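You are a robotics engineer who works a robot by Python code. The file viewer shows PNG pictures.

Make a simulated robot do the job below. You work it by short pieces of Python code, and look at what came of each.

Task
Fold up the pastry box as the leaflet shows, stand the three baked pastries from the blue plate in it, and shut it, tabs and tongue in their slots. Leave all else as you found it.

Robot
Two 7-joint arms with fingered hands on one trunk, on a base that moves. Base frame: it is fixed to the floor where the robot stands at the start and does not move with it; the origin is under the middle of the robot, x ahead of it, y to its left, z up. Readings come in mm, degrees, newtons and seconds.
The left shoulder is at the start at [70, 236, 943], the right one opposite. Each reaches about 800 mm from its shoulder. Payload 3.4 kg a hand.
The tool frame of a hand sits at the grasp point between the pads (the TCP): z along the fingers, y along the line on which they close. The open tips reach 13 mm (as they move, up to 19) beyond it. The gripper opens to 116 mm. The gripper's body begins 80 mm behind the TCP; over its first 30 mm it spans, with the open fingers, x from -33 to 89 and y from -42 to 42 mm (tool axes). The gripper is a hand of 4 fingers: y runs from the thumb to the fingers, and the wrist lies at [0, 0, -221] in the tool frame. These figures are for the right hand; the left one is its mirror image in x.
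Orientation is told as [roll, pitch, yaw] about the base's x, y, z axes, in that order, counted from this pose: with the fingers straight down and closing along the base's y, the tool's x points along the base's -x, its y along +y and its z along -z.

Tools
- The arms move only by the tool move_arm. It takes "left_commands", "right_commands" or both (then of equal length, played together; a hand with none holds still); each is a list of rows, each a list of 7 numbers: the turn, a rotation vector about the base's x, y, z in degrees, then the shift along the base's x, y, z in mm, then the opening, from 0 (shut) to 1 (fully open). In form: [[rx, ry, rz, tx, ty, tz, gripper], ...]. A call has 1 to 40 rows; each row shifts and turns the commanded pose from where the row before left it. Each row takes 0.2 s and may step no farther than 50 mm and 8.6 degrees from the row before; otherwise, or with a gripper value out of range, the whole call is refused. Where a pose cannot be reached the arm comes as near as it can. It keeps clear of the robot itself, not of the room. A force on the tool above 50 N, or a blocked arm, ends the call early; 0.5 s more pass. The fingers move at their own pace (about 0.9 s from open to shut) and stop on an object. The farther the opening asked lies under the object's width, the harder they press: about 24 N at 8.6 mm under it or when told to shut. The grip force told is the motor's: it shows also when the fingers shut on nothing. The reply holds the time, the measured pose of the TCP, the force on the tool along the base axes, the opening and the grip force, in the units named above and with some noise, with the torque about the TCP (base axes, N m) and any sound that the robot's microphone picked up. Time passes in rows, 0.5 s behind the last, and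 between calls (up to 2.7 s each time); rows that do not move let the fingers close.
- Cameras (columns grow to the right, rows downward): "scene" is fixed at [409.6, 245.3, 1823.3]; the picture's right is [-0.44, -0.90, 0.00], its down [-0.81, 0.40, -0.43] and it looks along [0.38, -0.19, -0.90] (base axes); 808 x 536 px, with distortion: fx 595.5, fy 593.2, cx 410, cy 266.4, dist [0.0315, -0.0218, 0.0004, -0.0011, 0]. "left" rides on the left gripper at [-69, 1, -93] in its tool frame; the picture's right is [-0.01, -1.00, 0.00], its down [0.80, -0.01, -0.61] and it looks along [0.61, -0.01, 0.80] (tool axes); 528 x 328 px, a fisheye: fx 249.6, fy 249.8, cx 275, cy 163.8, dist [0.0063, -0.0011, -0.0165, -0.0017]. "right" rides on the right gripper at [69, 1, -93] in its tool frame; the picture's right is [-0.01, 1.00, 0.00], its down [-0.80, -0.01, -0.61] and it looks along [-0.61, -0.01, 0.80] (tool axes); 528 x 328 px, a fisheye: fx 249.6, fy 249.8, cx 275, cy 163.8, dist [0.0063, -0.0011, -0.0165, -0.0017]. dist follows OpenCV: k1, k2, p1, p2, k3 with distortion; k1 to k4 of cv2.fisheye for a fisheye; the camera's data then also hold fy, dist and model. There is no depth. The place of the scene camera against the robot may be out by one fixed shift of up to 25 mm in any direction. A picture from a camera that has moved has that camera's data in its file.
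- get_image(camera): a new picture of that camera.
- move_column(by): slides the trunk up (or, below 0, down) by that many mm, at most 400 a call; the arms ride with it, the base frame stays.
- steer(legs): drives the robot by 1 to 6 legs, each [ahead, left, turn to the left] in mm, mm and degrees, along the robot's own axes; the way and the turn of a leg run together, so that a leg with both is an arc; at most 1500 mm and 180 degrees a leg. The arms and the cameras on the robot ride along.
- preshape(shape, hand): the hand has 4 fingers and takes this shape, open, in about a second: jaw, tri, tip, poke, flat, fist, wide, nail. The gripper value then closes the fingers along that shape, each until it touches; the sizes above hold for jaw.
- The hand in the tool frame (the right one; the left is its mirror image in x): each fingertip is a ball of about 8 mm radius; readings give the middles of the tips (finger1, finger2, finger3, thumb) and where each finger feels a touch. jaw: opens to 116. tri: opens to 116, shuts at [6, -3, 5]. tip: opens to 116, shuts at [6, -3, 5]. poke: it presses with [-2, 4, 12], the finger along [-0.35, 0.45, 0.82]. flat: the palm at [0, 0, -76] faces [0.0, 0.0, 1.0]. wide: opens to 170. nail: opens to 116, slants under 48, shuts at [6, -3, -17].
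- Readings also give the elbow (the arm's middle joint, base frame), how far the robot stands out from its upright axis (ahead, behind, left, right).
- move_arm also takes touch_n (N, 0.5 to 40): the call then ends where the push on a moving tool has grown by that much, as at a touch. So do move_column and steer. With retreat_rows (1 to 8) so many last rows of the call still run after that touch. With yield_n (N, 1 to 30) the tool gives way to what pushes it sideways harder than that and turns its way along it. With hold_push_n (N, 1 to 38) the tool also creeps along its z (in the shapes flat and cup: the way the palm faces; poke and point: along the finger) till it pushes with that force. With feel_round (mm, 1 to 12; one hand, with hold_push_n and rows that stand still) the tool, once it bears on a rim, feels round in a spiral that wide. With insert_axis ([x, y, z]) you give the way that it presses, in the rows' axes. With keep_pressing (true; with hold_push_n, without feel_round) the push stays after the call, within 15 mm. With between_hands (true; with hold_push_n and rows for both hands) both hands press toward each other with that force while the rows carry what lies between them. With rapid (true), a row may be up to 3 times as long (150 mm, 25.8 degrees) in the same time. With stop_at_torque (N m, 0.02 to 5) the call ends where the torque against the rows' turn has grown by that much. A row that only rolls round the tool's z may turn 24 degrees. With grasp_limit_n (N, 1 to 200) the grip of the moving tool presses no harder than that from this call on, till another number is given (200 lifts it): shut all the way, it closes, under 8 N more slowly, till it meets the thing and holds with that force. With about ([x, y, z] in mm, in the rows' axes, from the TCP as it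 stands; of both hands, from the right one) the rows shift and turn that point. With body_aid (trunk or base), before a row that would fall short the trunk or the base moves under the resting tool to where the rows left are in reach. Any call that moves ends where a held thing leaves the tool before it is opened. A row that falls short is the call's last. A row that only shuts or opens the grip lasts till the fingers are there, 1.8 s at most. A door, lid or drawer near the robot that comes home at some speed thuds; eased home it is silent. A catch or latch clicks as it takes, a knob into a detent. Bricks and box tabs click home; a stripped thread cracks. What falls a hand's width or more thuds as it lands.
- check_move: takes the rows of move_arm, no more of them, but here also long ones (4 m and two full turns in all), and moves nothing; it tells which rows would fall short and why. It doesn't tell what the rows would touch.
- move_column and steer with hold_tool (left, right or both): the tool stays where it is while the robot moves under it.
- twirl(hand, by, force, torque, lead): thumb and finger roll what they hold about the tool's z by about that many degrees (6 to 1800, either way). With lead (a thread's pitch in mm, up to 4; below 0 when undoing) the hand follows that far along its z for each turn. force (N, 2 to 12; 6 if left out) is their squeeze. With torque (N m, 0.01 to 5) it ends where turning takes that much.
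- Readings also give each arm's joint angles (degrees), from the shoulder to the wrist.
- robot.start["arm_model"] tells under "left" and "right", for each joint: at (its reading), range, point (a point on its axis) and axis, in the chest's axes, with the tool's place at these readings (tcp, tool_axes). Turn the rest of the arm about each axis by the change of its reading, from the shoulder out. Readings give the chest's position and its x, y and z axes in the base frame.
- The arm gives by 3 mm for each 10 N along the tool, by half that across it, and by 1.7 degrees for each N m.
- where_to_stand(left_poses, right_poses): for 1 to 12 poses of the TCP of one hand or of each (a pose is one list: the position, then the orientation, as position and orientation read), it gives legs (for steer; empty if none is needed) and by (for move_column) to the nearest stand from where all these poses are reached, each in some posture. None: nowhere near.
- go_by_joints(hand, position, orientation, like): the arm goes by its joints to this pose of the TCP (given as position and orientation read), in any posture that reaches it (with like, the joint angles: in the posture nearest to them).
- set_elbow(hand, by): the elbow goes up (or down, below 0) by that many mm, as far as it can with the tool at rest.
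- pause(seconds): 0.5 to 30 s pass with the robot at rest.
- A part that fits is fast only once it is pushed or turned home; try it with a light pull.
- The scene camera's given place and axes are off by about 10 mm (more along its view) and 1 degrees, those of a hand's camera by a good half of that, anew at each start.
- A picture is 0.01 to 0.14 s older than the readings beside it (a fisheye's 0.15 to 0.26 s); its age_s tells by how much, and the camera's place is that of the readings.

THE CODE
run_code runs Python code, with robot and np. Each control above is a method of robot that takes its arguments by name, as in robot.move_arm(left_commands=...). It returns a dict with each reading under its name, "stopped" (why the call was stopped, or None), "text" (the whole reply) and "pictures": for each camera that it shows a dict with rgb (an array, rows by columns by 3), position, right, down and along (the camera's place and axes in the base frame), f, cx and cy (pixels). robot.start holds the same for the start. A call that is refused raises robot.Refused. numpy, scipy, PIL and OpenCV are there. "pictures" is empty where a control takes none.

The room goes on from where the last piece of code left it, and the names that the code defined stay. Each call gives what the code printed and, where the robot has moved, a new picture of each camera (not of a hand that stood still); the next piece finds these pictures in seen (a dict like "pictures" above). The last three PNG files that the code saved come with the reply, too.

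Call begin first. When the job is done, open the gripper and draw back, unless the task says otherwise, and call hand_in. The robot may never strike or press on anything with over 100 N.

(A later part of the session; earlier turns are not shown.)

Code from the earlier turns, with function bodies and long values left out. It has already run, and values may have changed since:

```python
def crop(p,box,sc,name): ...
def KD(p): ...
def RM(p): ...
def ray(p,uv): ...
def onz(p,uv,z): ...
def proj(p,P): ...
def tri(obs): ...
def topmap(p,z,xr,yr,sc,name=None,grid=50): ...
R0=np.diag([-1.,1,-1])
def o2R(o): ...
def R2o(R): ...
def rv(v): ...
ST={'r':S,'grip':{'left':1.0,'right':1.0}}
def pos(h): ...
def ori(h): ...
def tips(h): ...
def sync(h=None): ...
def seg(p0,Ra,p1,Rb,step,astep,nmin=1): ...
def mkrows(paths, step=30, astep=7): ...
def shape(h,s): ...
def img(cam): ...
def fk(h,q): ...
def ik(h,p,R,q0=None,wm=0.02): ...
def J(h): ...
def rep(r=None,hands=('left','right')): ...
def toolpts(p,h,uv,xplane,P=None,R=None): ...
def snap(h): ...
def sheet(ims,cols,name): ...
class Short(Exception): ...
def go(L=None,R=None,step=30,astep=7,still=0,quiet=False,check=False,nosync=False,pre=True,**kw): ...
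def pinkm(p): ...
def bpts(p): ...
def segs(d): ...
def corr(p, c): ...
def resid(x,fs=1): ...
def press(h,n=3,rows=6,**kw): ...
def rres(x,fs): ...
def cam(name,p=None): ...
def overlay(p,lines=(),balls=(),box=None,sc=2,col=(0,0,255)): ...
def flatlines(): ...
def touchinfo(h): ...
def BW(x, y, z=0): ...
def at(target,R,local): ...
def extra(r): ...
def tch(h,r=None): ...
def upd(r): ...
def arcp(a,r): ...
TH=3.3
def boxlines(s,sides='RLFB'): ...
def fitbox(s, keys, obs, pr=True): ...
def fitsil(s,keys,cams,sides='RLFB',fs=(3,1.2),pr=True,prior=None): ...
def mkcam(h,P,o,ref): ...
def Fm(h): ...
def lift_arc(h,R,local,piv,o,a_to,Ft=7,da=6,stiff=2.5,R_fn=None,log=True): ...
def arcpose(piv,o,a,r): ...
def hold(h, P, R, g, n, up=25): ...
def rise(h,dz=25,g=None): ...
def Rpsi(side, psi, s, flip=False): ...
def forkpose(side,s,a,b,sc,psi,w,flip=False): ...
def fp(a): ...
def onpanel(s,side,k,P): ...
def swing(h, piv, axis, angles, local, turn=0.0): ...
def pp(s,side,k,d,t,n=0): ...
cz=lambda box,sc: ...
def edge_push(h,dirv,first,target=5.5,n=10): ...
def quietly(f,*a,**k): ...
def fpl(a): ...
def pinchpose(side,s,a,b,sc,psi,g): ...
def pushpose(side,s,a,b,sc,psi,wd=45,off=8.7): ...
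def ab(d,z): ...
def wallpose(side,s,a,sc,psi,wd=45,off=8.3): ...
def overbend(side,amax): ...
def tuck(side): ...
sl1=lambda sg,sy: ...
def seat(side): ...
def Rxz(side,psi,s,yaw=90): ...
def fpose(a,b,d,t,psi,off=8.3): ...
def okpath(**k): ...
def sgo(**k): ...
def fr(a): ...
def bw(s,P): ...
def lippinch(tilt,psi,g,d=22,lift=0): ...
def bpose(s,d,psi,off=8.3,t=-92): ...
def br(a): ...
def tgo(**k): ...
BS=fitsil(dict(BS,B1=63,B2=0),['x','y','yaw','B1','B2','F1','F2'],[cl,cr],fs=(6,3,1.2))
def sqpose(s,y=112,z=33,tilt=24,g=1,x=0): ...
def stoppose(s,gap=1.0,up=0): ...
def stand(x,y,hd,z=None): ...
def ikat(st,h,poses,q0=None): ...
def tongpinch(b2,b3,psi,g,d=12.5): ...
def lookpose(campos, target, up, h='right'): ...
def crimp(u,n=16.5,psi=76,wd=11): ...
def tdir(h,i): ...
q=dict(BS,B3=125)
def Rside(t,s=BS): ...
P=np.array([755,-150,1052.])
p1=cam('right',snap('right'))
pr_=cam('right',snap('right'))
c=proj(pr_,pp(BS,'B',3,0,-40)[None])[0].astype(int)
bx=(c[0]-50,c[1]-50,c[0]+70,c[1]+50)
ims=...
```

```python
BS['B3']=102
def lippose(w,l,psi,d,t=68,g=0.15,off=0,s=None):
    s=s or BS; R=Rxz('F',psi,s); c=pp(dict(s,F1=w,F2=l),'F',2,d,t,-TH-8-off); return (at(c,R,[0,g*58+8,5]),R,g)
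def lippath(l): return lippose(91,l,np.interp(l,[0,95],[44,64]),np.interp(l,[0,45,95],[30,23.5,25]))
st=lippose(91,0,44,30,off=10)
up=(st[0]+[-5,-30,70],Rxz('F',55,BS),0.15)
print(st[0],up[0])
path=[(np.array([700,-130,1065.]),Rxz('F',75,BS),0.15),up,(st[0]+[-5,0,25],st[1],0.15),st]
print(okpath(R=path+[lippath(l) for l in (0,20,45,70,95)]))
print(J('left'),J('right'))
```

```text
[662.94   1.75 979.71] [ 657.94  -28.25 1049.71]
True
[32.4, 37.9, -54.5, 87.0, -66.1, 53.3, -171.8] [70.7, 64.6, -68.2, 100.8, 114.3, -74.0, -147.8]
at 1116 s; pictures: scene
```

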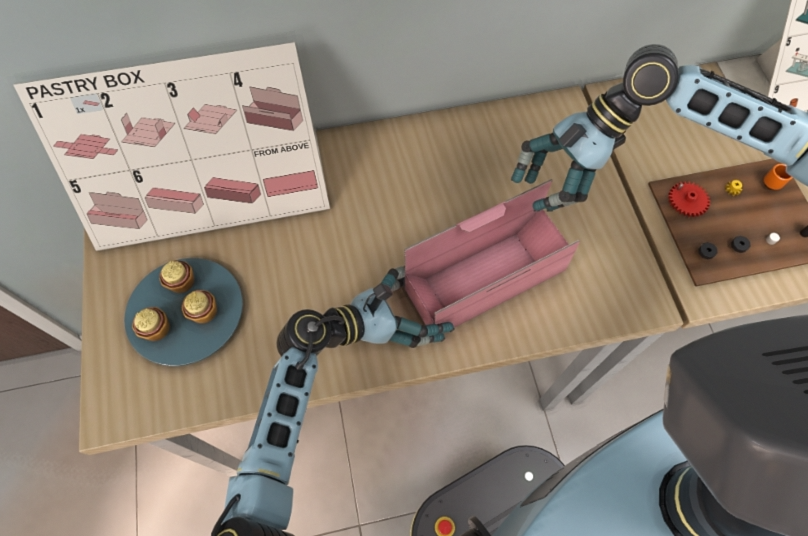

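```python
sgo(R=path,step=20)
pr_=cam('right',snap('right')); pl=cam('left',img('left')); ps=cam('scene',img('scene'))
bl=[(np.array(t),8) for t in tips('right')]
sheet([overlay(pr_,boxlines(BS),bl,sc=1.7),overlay(pl,boxlines(BS),bl,sc=1.7)],2,'a.png'); print(Fm('left'),J('right'))
```

```text
R [663.0, 1.5, 979.5] [-46.0, 0.1, 91.3] F [-0.2, 0.8, -0.2] T [-0.03, -0.01, -0.01] w 16.8 gf 0.0
[-0.4 -0.9  2. ] [81.5, 22.4, -106.7, 134.4, 28.6, -101.7, -65.8]
at 1121 s; pictures: scene, right, a.png
```

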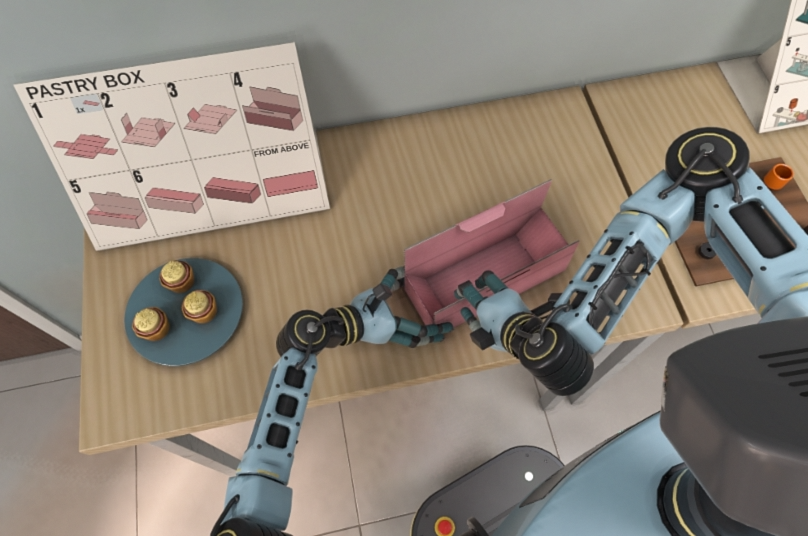

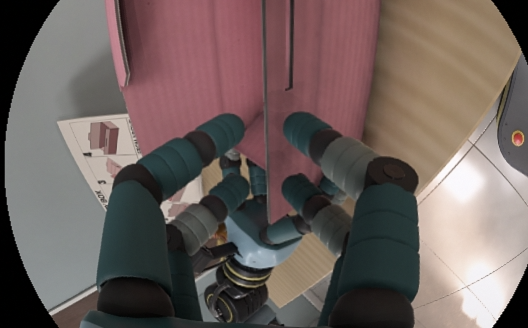

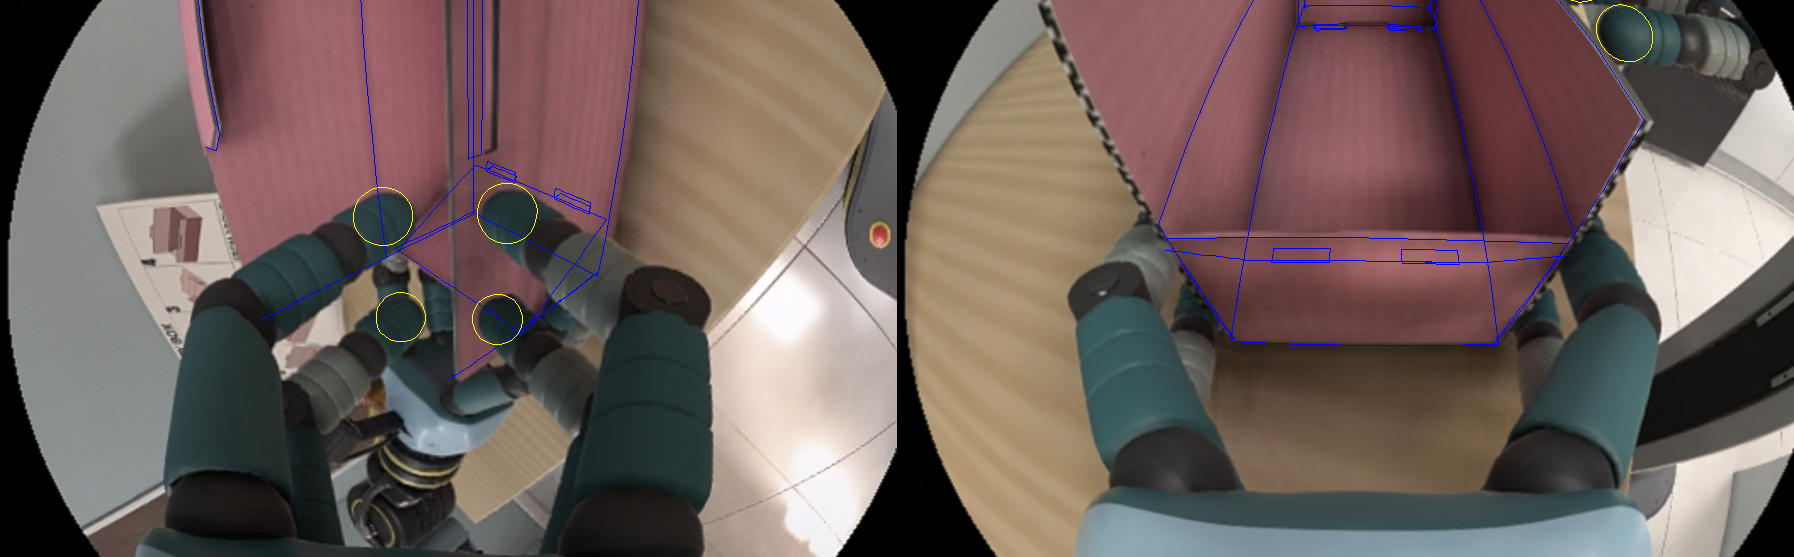

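```python
def stat(tag): print(tag,pos('right'),'F',Fm('right'),[tdir('right',i) for i in range(4)],'| L',Fm('left'),ST['r']['left_ft_torque'],ST['r']['left_grip_width'])
for l in (0,12,25,38,50):
    go(R=lippath(l),step=4,still=2,quiet=True); stat(l)
    if np.linalg.norm(Fm('right'))>14: break
pr_=cam('right',snap('right')); pl=cam('left',img('left'))
bl=[(np.array(t),8) for t in tips('right')]; q=dict(BS,F2=l)
sheet([overlay(pr_,boxlines(q),bl,sc=1.7),overlay(pl,boxlines(q),bl,sc=1.7)],2,'a.png')
```

```text
Traceback (most recent call last):
  File "code92", line 3, in <module>
    go(R=lippath(l),step=4,still=2,quiet=True); stat(l)
                                                ~~~~^^^
  File "code92", line 1, in stat
    def stat(tag): print(tag,pos('right'),'F',Fm('right'),[tdir('right',i) for i in range(4)],'| L',Fm('left'),ST['r']['left_ft_torque'],ST['r']['left_grip_width'])
                                                           ~~~~^^^^^^^^^^^
  File "code86", line 2, in tdir
    t=tch(h)[i]
      ~~~~~~^^^
TypeError: 'NoneType' object is not subscriptable
at 1122 s; pictures: scene, right
```

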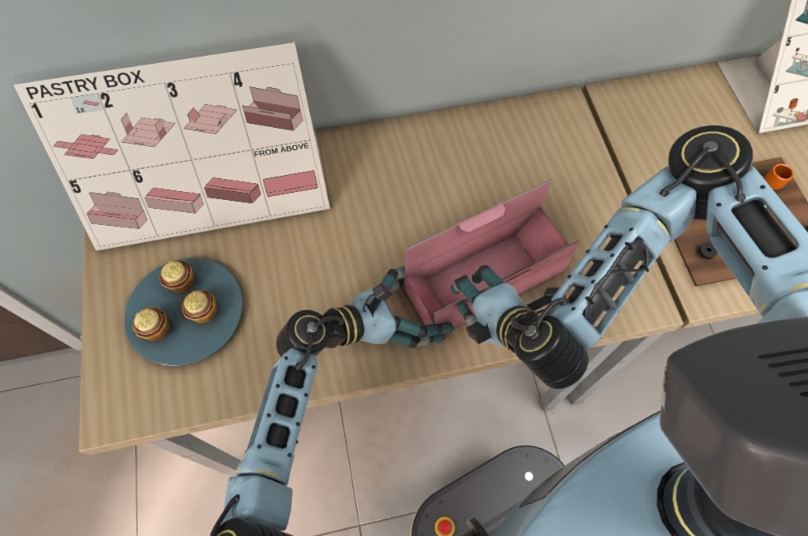

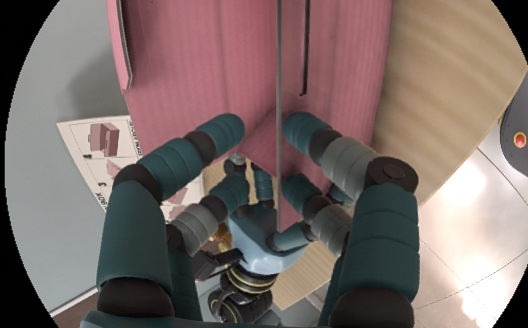

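```python
def tdir(h,i):
    T=tch(h); t=T[i] if T else None
    if t is None: return None
    v=ori(h)@np.array(t,float); return np.round(v/np.linalg.norm(v),2).tolist()
for l in (12,25,38,50):
    go(R=lippath(l),step=4,still=2,quiet=True); stat(l)
    if np.linalg.norm(Fm('right'))>14: break
pr_=cam('right',snap('right')); pl=cam('left',img('left'))
bl=[(np.array(t),8) for t in tips('right')]; q=dict(BS,F2=l)
sheet([overlay(pr_,boxlines(q),bl,sc=1.7),overlay(pl,boxlines(q),bl,sc=1.7)],2,'a.png')
```

```text
12 [679.1   1.3 980. ] F [-2.29 -0.66  0.06] [[0.99, 0.02, 0.17], [1.0, 0.02, -0.03], None, None] | L [1.93 0.37 1.63] [0.04, 0.14, 0.09] 110.1
  ! off right [-0.8  0.8  3. ] 0.6
25 [685.6   3.  979.6] F [-5.94 -2.23  2.07] [[0.68, 0.36, -0.63], [0.71, 0.26, -0.66], None, None] | L [5.21 1.73 0.97] [0.0, 0.14, 0.1] 110.1
38 [690.2   2.2 972.8] F [-7.67 -2.11  8.05] [None, [0.5, 0.23, -0.83], None, None] | L [5.79 1.25 0.65] [0.01, 0.11, 0.13] 109.9
50 [698.7   3.3 971.1] F [-5.29 -1.89  8.83] [None, [0.4, 0.11, -0.91], None, None] | L [5.13 1.37 0.51] [0.01, 0.09, 0.12] 109.9
at 1128 s; pictures: scene, right, a.png
```

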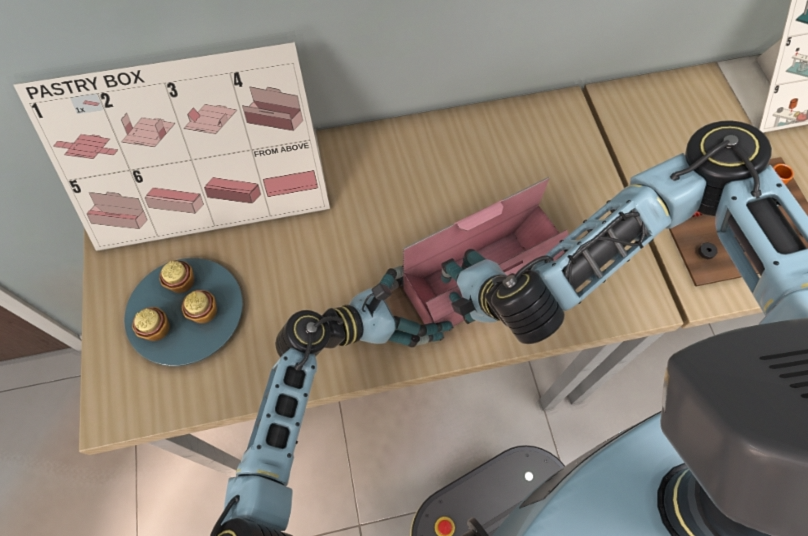

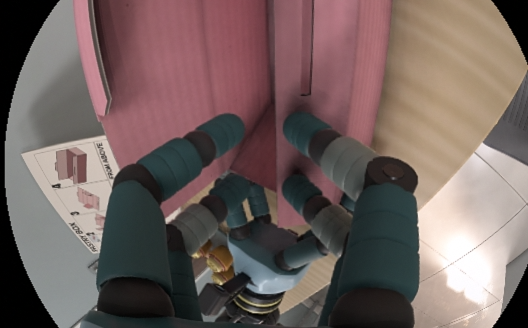

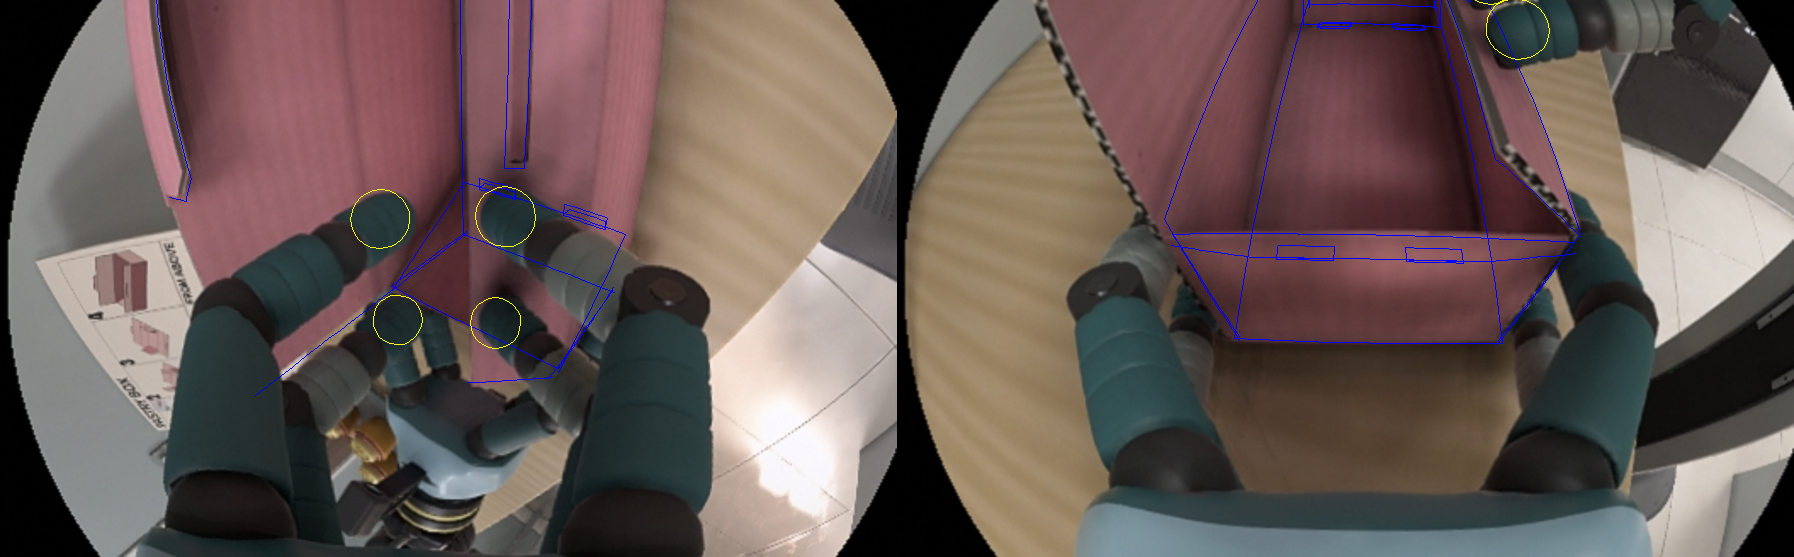

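```python
BS=dict(BS,x=724.8,yaw=1.8)
for l in (62,74,84,92):
    go(R=lippath(l),step=4,still=2,quiet=True); stat(l)
    if np.linalg.norm(Fm('right'))>15: break
pr_=cam('right',snap('right')); pl=cam('left',img('left')); ps=cam('scene',img('scene'))
bl=[(np.array(t),8) for t in tips('right')]; q=dict(BS,F2=l-4)
sheet([overlay(pr_,boxlines(q),bl,sc=1.7),overlay(pl,boxlines(q),bl,sc=1.7)],2,'a.png')
```

```text
62 [703.2   3.2 966.2] F [-3.55  1.39  9.06] [[0.37, -0.08, -0.93], [0.35, -0.09, -0.93], None, None] | L [5.12 0.08 0.52] [0.09, 0.07, 0.17] 109.9
74 [707.1   2.6 962.6] F [-3.35  3.48  8.11] [[0.28, -0.11, -0.95], [0.3, -0.2, -0.93], None, None] | L [ 4.7  -0.37  1.36] [0.07, 0.11, 0.2] 109.9
84 [711.    1.8 957.2] F [-3.86  1.8   7.05] [None, [0.25, -0.46, -0.85], None, None] | L [5.47 0.13 1.05] [0.03, 0.05, 0.21] 110.5
92 [711.5   2.1 953.4] F [-5.04  1.82  7.49] [None, [0.2, -0.51, -0.84], None, None] | L [ 6.22 -0.39  0.82] [0.05, 0.11, 0.17] 110.5
at 1133 s; pictures: scene, right, a.png
```

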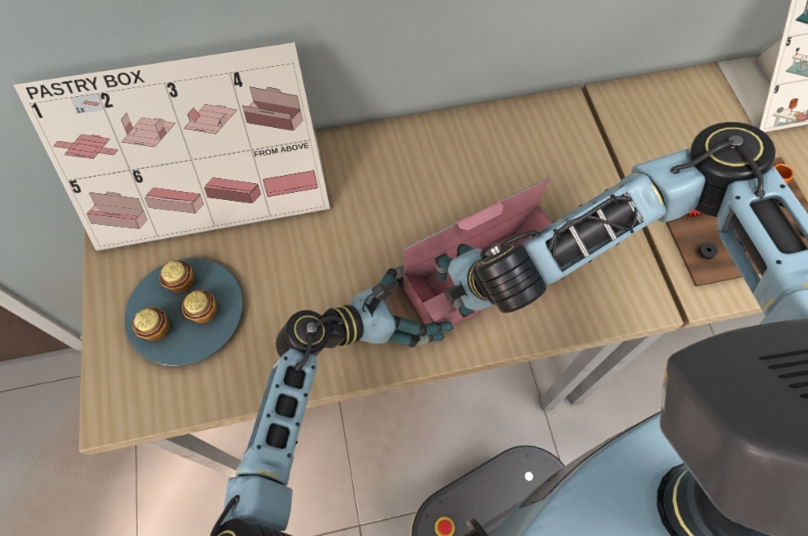

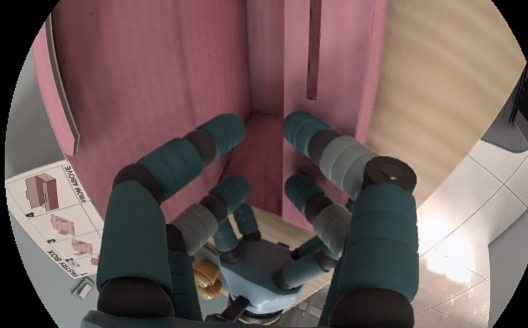

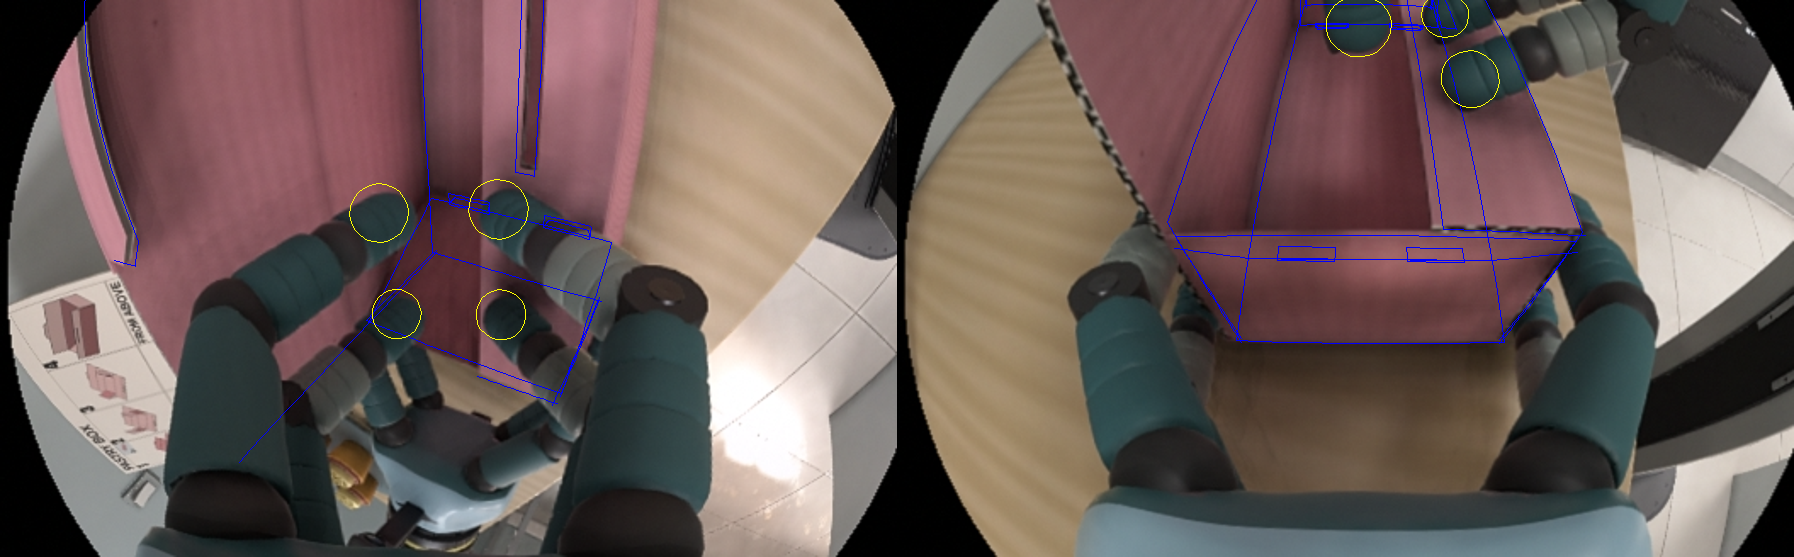

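```python
go(R=lippose(89.5,91,63,25),step=2,still=1,quiet=True); stat('relief')
S0=dict(BS,x=723.6,yaw=1.0)
for g,x in ((0.62,3),(0.8,10),(1.0,16)):
    tgo(L=sqpose(S0,118,31,g=g,x=x),step=4,still=3,quiet=True); stat(g)
tgo(L=sqpose(S0,152,31,g=1,x=16),step=8,still=2,quiet=True); stat('out')
pr_=cam('right',snap('right')); pl=cam('left',img('left')); ps=cam('scene',img('scene'))
bl=[(np.array(t),8) for t in tips('right')]; q=dict(BS,F1=89,F2=89,B1=65)
sheet([overlay(pr_,boxlines(q),bl,sc=1.7),overlay(pl,boxlines(q),bl,sc=1.7)],2,'a.png')
```

```text
relief [711.3   0.7 954.7] F [-5.5  1.   3.6] [None, [0.23, -0.46, -0.86], None, None] | L [ 6.  -0.2  0.2] [0.05, 0.13, 0.24] 110.5
0.62 [712.3   0.8 955. ] F [-3.71  0.06  3.61] [[0.34, 0.12, -0.93], [0.27, -0.19, -0.95], None, None] | L [5.83 1.13 3.97] [0.1, 0.08, 0.1] 109.9
  ! off left [-2.8 -1.7 -1.1] 0.4
0.8 [712.7   1.  955.2] F [-0.38  0.26  3.87] [[0.45, 0.02, -0.89], [0.25, 0.01, -0.97], None, None] | L [0.42 0.55 0.29] [-0.06, 0.06, 0.09] 134.6
1.0 [712.2   0.9 955.2] F [-1.01  0.48  4.52] [[0.24, 0.12, -0.96], [0.25, -0.1, -0.96], None, None] | L [ 0.15 -0.34  0.44] [0.02, -0.02, 0.0] 167.9
  ! off left [ 2.5  1.7 -0.6] 0.3
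out [712.1   0.7 955. ] F [-1.39 -0.05  3.27] [[0.34, 0.01, -0.94], [0.25, -0.1, -0.96], None, None] | L [0.16 0.39 0.16] [0.01, -0.03, 0.03] 167.9
at 1142 s; pictures: scene, left, a.png
```

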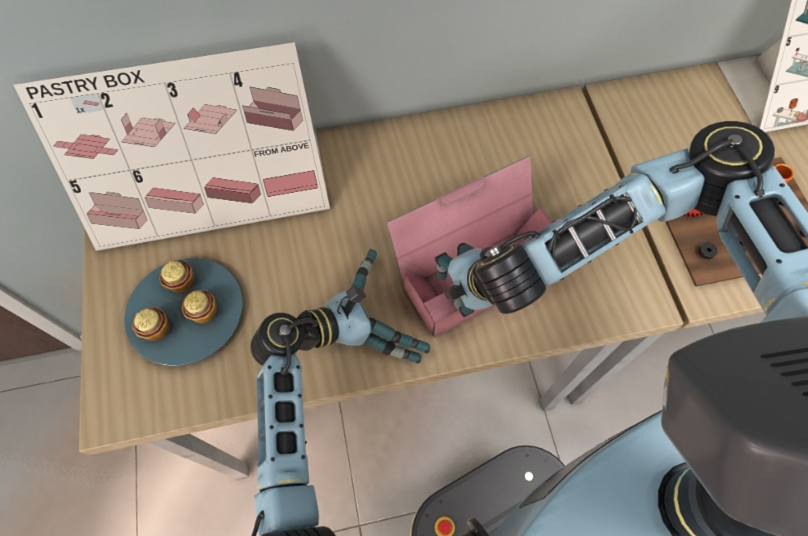

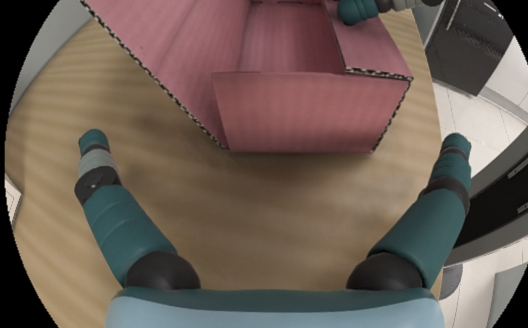

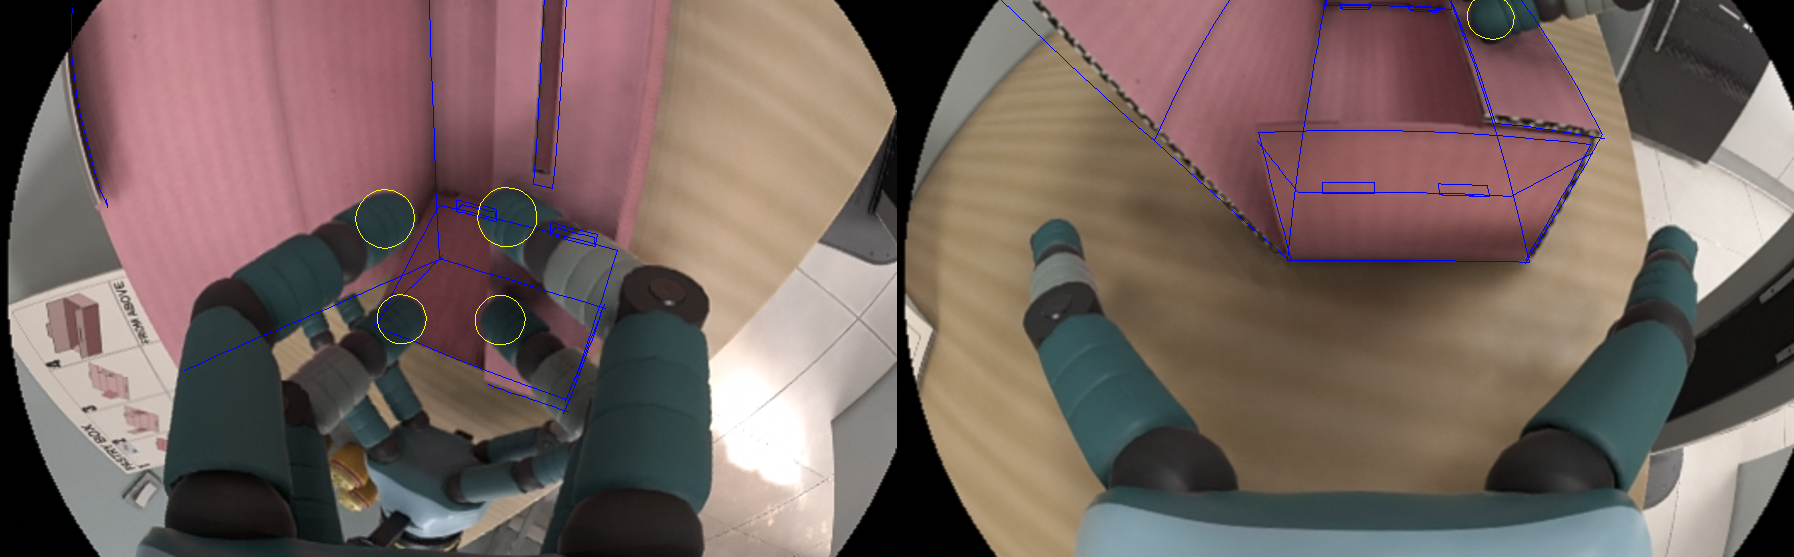

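```python
tgo(L=sqpose(S0,165,36,g=1,x=-10),step=10,quiet=True)
pl=cam('left',snap('left')); ps=cam('scene',img('scene'))
BS=fitsil(dict(BS,F1=91,F2=85,B1=68),['x','y','yaw','B1','B2'],[pl,ps])
def look(q,keys=('F1','F2'),name='a.png'):
    pl=cam('left',snap('left')); pr_=cam('right',img('right'))
    bl=[(np.array(t),8) for t in tips('right')]
    sheet([overlay(pl,boxlines(q),bl,box=(170,0,480,200),sc=3),overlay(pl,[],[],box=(170,0,480,200),sc=3)],2,name); return pl
for w,l in ((85,92),(78,95),(70,99),(64,102)):
    go(R=lippose(w,l,63,25),step=3,still=2,quiet=True); stat((w,l))
    if np.linalg.norm(Fm('right'))>13: break
pl=look(dict(BS,F1=w,F2=l-4))
```

```text
{'x': 722.4, 'y': -67.2, 'yaw': 1.3, 'B1': 67.6, 'B2': -1.8} med 0.43
(85, 92) [703.5   1.3 957.5] F [0.01 0.71 3.49] [[0.26, 0.2, -0.95], [0.27, -0.09, -0.96], None, None] | L [-0.19  0.1  -0.19] [0.01, 0.02, 0.01] 167.9
(78, 95) [691.7   0.  956.3] F [0.58 0.04 5.33] [[0.35, 0.12, -0.93], [0.11, 0.0, -0.99], None, None] | L [-0.18 -0.01  0.28] [0.01, -0.01, 0.01] 167.9
(70, 99) [679.7  -0.6 956. ] F [-0.48  1.38  5.03] [[0.35, 0.12, -0.93], [0.25, -0.21, -0.95], None, None] | L [0.09 0.16 0.51] [0.01, 0.0, 0.01] 167.9
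(64, 102) [673.9  -0.9 955. ] F [-0.52 -0.12  5.61] [[0.37, 0.1, -0.93], [0.23, -0.47, -0.85], None, None] | L [-0.1   0.25 -0.08] [0.0, -0.02, -0.01] 167.9
at 1150 s; pictures: scene, right, left, a.png
```

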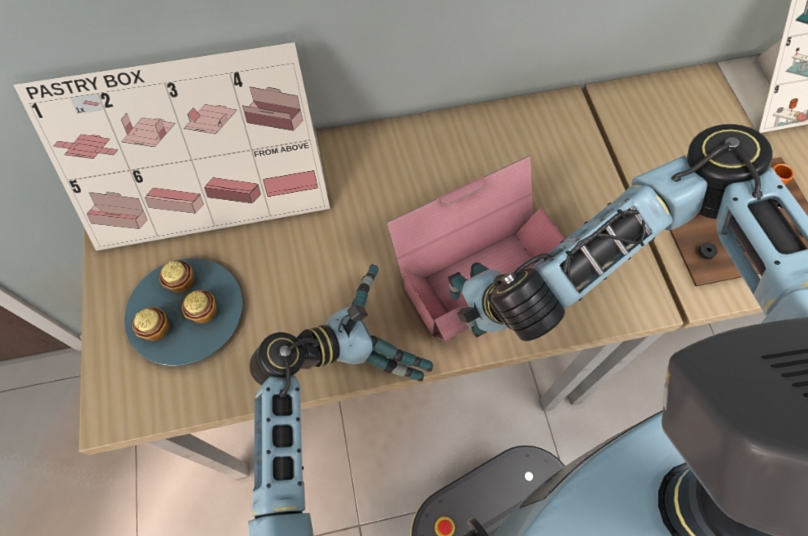

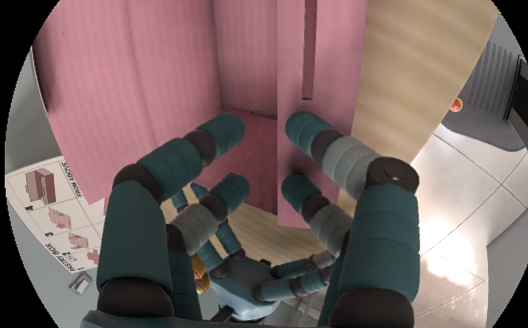

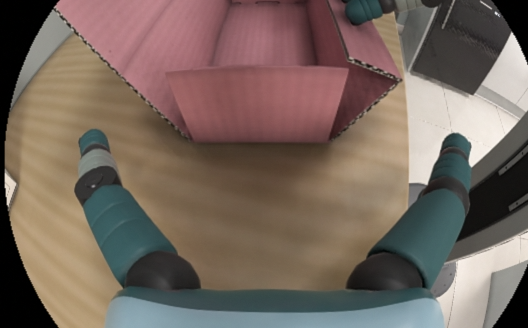

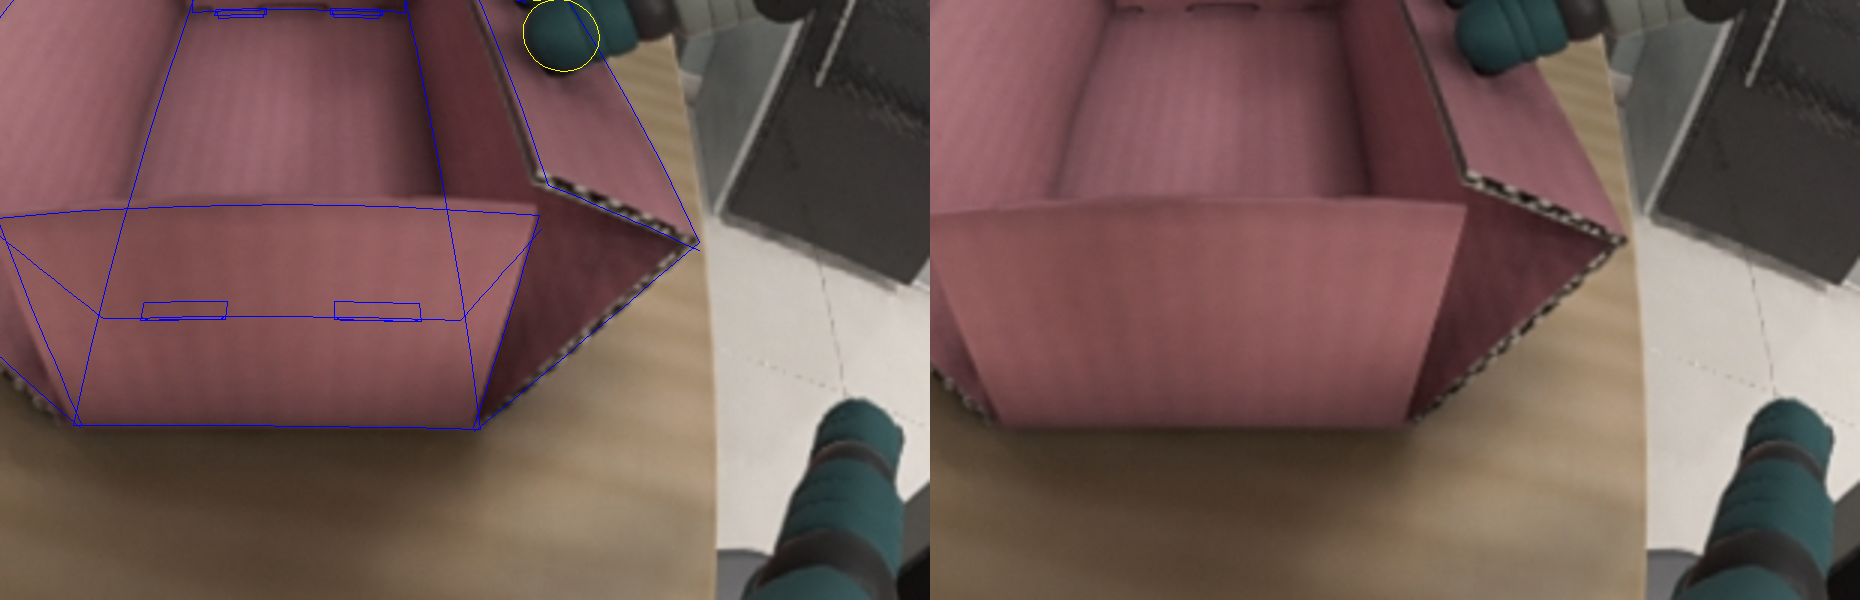

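```python
for w,l in ((61,103),(58.5,107),(58,113)):
    go(R=lippose(w,l,63,25.5),step=3,still=2,quiet=True); stat((w,l))
    if np.linalg.norm(Fm('right'))>12: break
pl=look(dict(BS,F1=w+.5,F2=l-6))
```

```text
(61, 103) [670.   -1.5 953.1] F [-0.35  0.15  5.05] [[0.35, 0.12, -0.93], [0.36, 0.01, -0.93], None, None] | L [ 0.06  0.21 -0.08] [-0.01, 0.01, 0.01] 167.9
(58.5, 107) [667.6  -0.3 952.5] F [-0.98 -1.5   6.27] [[0.21, 0.48, -0.85], [0.25, 0.01, -0.97], None, None] | L [ 0.07  0.17 -0.06] [0.0, -0.03, -0.03] 167.9
(58, 113) [668.9  -0.4 948.8] F [-1.17 -1.63  8.44] [[0.28, 0.53, -0.8], [0.45, 0.1, -0.89], None, None] | L [0.19 0.24 0.21] [0.01, 0.0, -0.02] 167.9
at 1154 s; pictures: scene, right, a.png
```

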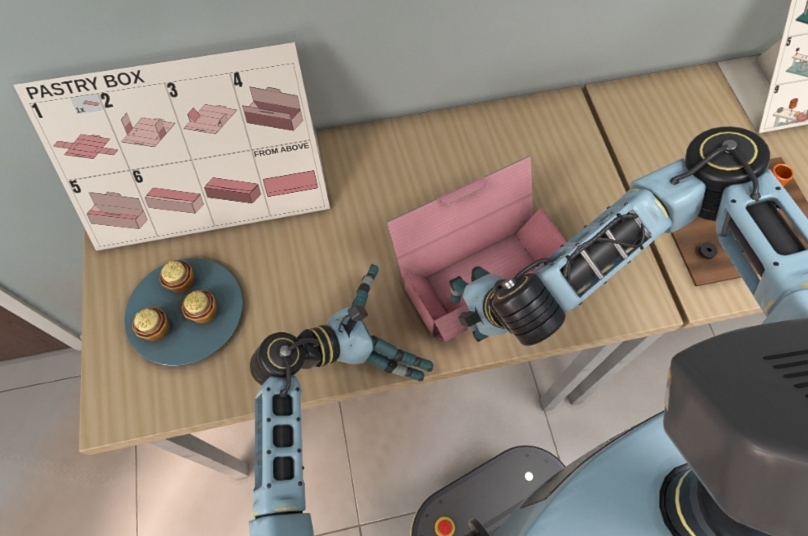

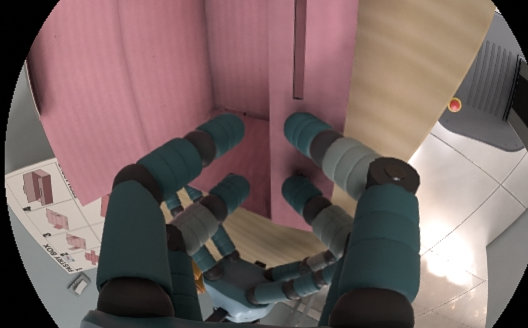

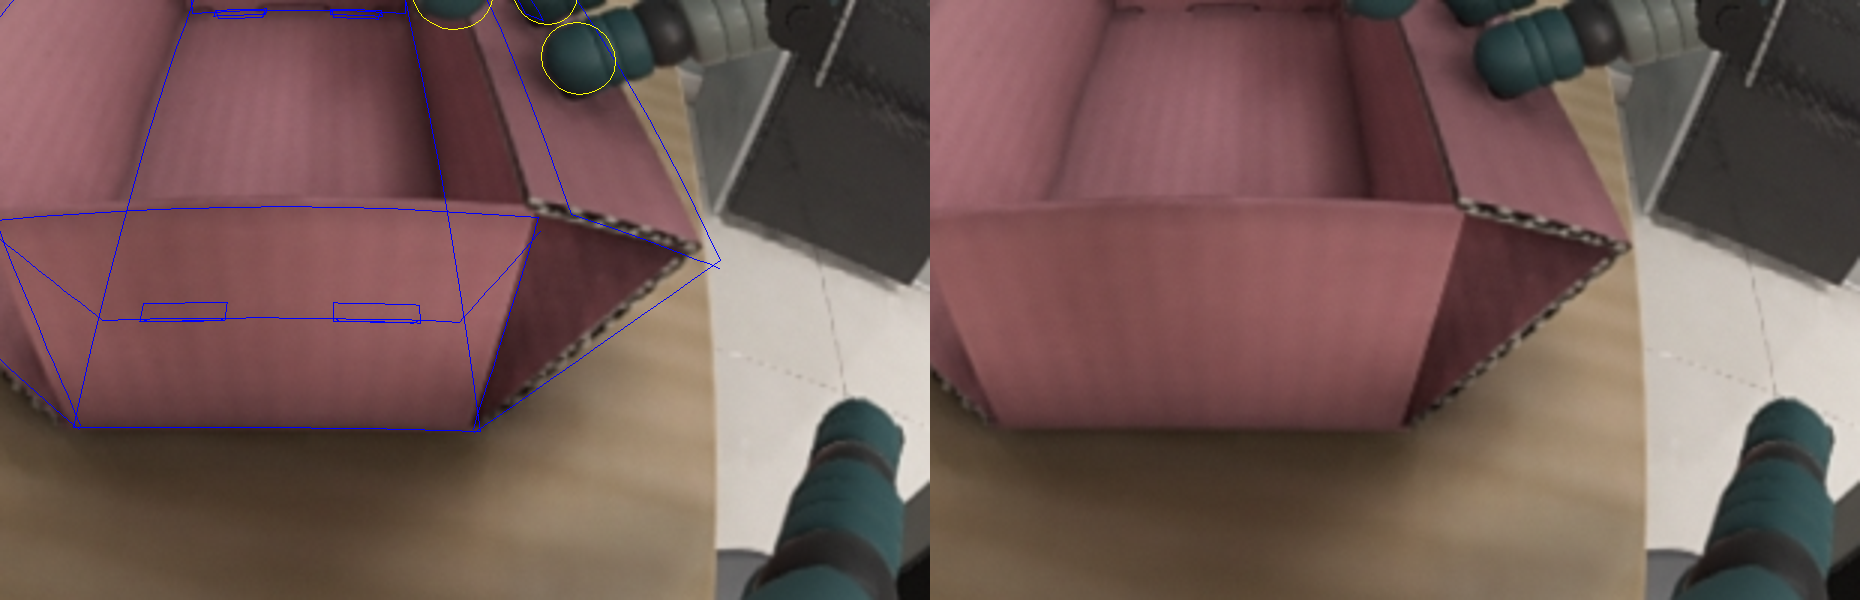

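```python
def oncard(q,side,k,P):
    o=pp(q,side,k,0,0); u=pp(q,side,k,1,0)-o; t=pp(q,side,k,0,1)-o; n=pp(q,side,k,0,0,1)-o; v=np.array(P)-o; return np.round([v@u,v@t,v@n],1)
q=dict(BS,F1=63.5,F2=104.5)
print([oncard(q,'F',2,t) for t in tips('right')[:2]])
d0=np.mean([oncard(q,'F',2,t)[0] for t in tips('right')[:2]])
a=lippose(63.5,104.5,63,d0)[0]; offs=pos('right')-a; print(offs)
def lp(w,l,d=None): 
    P,R,g=lippose(w,l,63,d or d0); return (P+offs,R,g)
for w,l in ((61,105.5),(59,108)):
    go(R=lp(w,l),step=2,still=2,quiet=True); stat((w,l))
    if np.linalg.norm(Fm('right'))>13: break
pl=look(dict(BS,F1=w,F2=l))
```

```text
[array([18.1, 49.2, -9.1]), array([19.8, 87. , -9.7])]
[ 0.87  0.07 -3.02]
(61, 105.5) [665.4  -0.2 948.6] F [-1.71 -1.32  9.62] [[0.26, 0.6, -0.76], [0.22, 0.4, -0.89], None, None] | L [ 0.22 -0.11 -0.04] [0.0, 0.04, 0.0] 167.9
(59, 108) [663.5  -0.3 947.8] F [-2.34 -1.8  12.88] [[0.27, -0.09, -0.96], [0.33, -0.4, -0.86], None, None] | L [ 0.44  0.22 -0.14] [-0.02, 0.01, -0.01] 167.9
at 1156 s; pictures: scene, right, a.png
```

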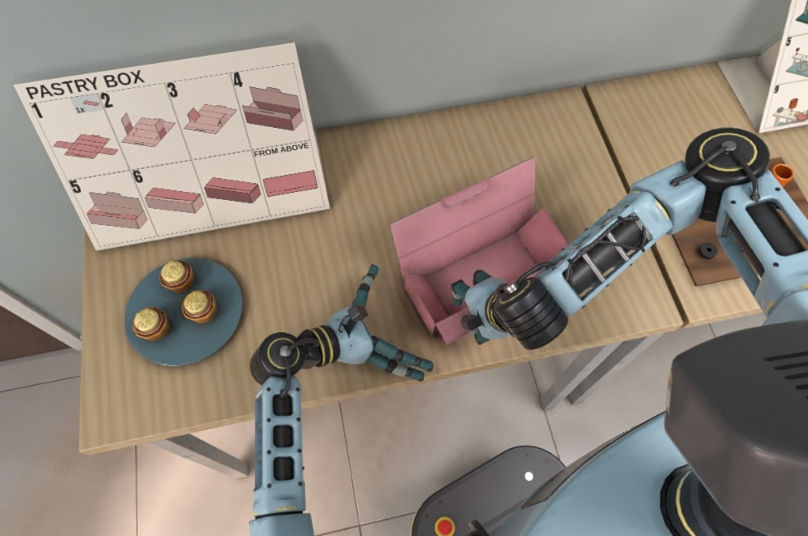

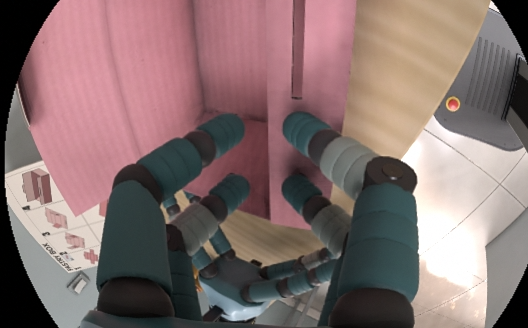

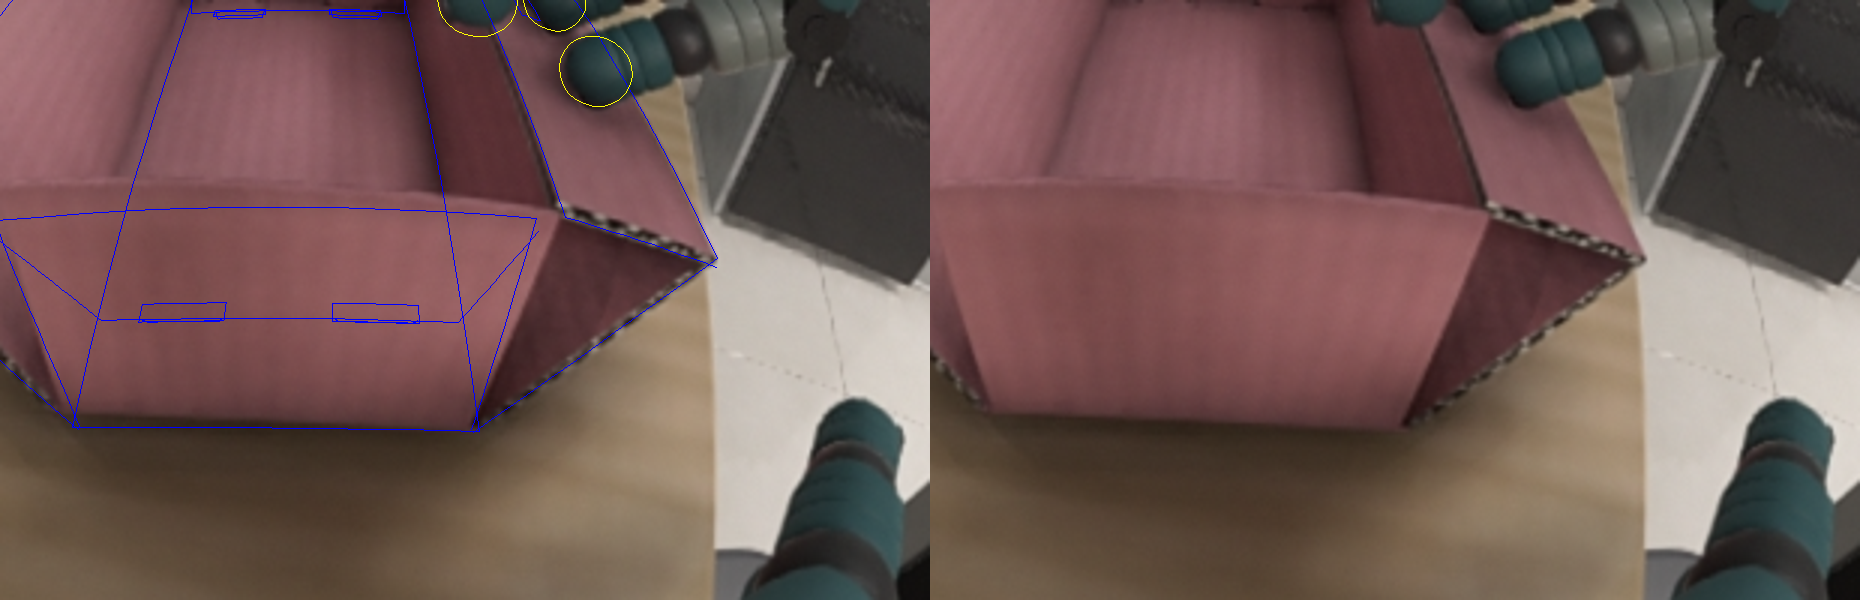

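```python
go(R=lp(64,100),step=2,still=2,quiet=True); stat('ease')
tgo(L=[sqpose(BS,180,70,g=1,x=0),sqpose(BS,180,112,g=0.1,x=18)],step=12,still=3,quiet=True)
tgo(L=sqpose(BS,125,106,g=0.1,x=18),step=12,still=1); print(np.round([(np.array(t)-bw(BS,[0,0,0]))@rv([0,0,BS['yaw']]) for t in tips('left')],1))
pl=cam('left',snap('left')); pr_=cam('right',img('right')); ps=cam('scene',img('scene'))
q=dict(BS,F1=64,F2=99); bl=[(np.array(t),8) for t in tips('left')]
sheet([overlay(pl,boxlines(q),bl,sc=1.7),overlay(pr_,boxlines(q),bl,sc=1.7)],2,'a.png')
```

```text
ease [669.7   0.7 951.1] F [-1.79 -1.52 10.39] [[0.27, 0.53, -0.8], [0.29, 0.49, -0.82], None, None] | L [-0.11 -0.34  0.05] [0.03, 0.01, -0.04] 167.9
L [738.0, 60.2, 969.7] [0.0, -65.9, -88.8] F [-0.7, 0.5, -0.9] T [-0.05, 0.02, 0.03] w 17.2 gf 0.0
[[ 35.  115.3 122.2]
 [ 35.6 130.1  88.5]
 [  2.4 130.3  88. ]
 [  1.6 115.1 122.3]]
at 1162 s; pictures: scene, right, left, a.png
```

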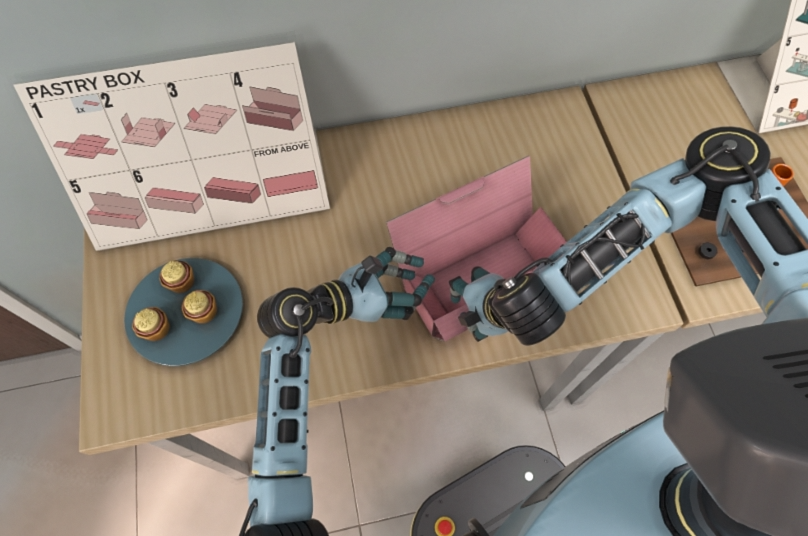

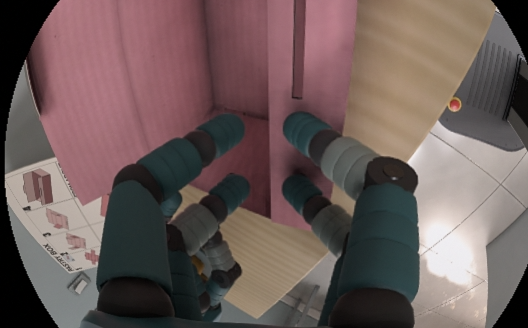

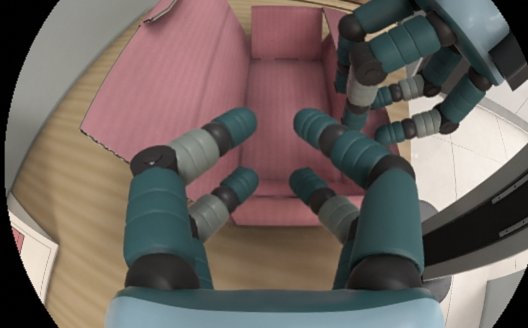

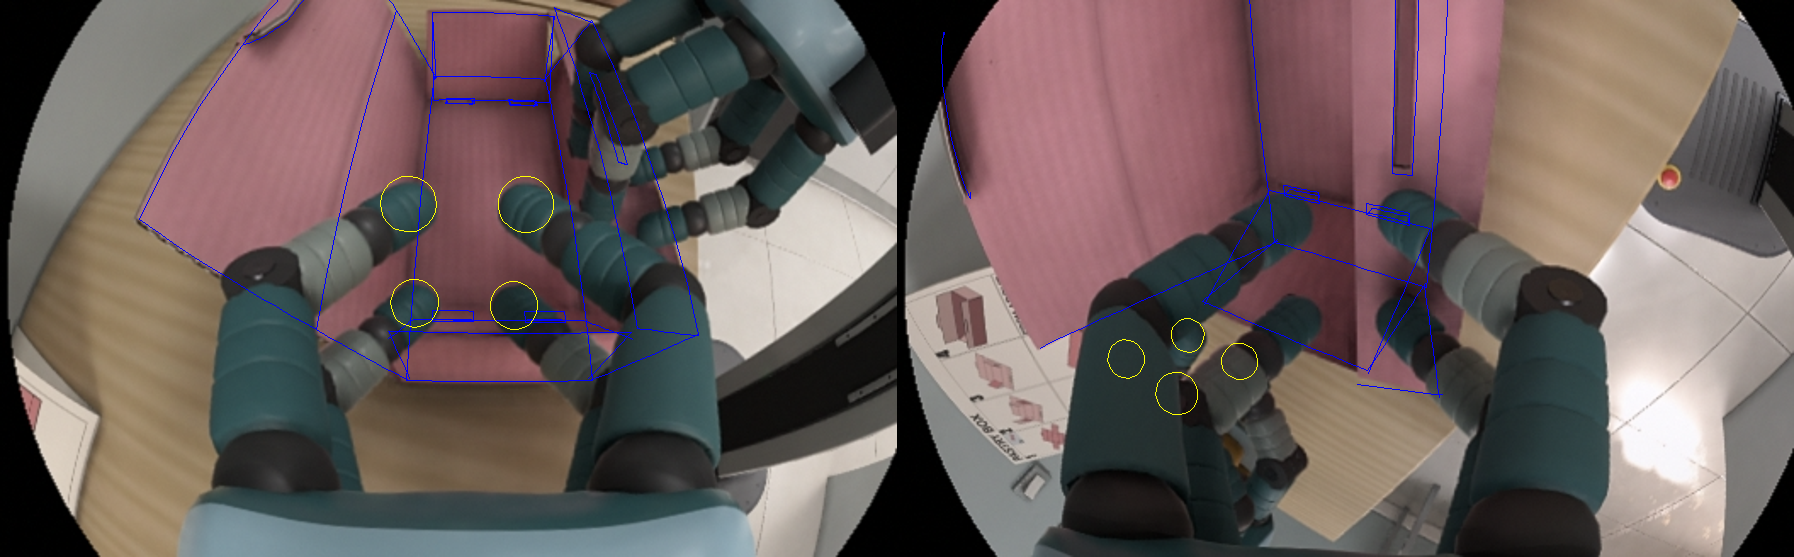

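```python
r=go(L=sqpose(BS,126,92,g=0.1,x=18),step=2,touch_n=1.5); r=upd(robot.pause(seconds=0.6)); rep(r); print(tch('left'))
print(np.round([(np.array(t)-bw(BS,[0,0,0]))@rv([0,0,BS['yaw']]) for t in tips('left')],1))
print([oncard(dict(BS,F1=63.5,F2=104.5),'F',2,t) for t in tips('right')[:2]])
```

```text
L [737.5, 62.4, 953.4] [0.0, -65.9, -88.8] F [-0.7, -0.1, 1.0] T [0.05, 0.03, -0.03] w 17.2 gf 0.0
L [737.6, 62.5, 953.2] [0.0, -65.9, -88.8] F [-0.17, -0.26, 0.46] T [0.0, 0.01, 0.0] w 17.3 gf 0.0
R [669.7, 0.9, 950.9] [-26.8, 0.0, 91.3] F [-2.14, -0.56, 10.83] T [0.03, 0.2, 0.03] w 16.5 gf 0.0
[None, [6.0, 0.0, 5.0], [6.0, -0.0, 5.0], None]
[[ 34.7 117.6 105.7]
 [ 35.2 132.4  72. ]
 [  2.  132.6  71.5]
 [  1.3 117.4 105.8]]
[array([ 19.7,  50.5, -10.4]), array([20.4, 88.8, -9.2])]
at 1165 s; pictures: scene, left
```

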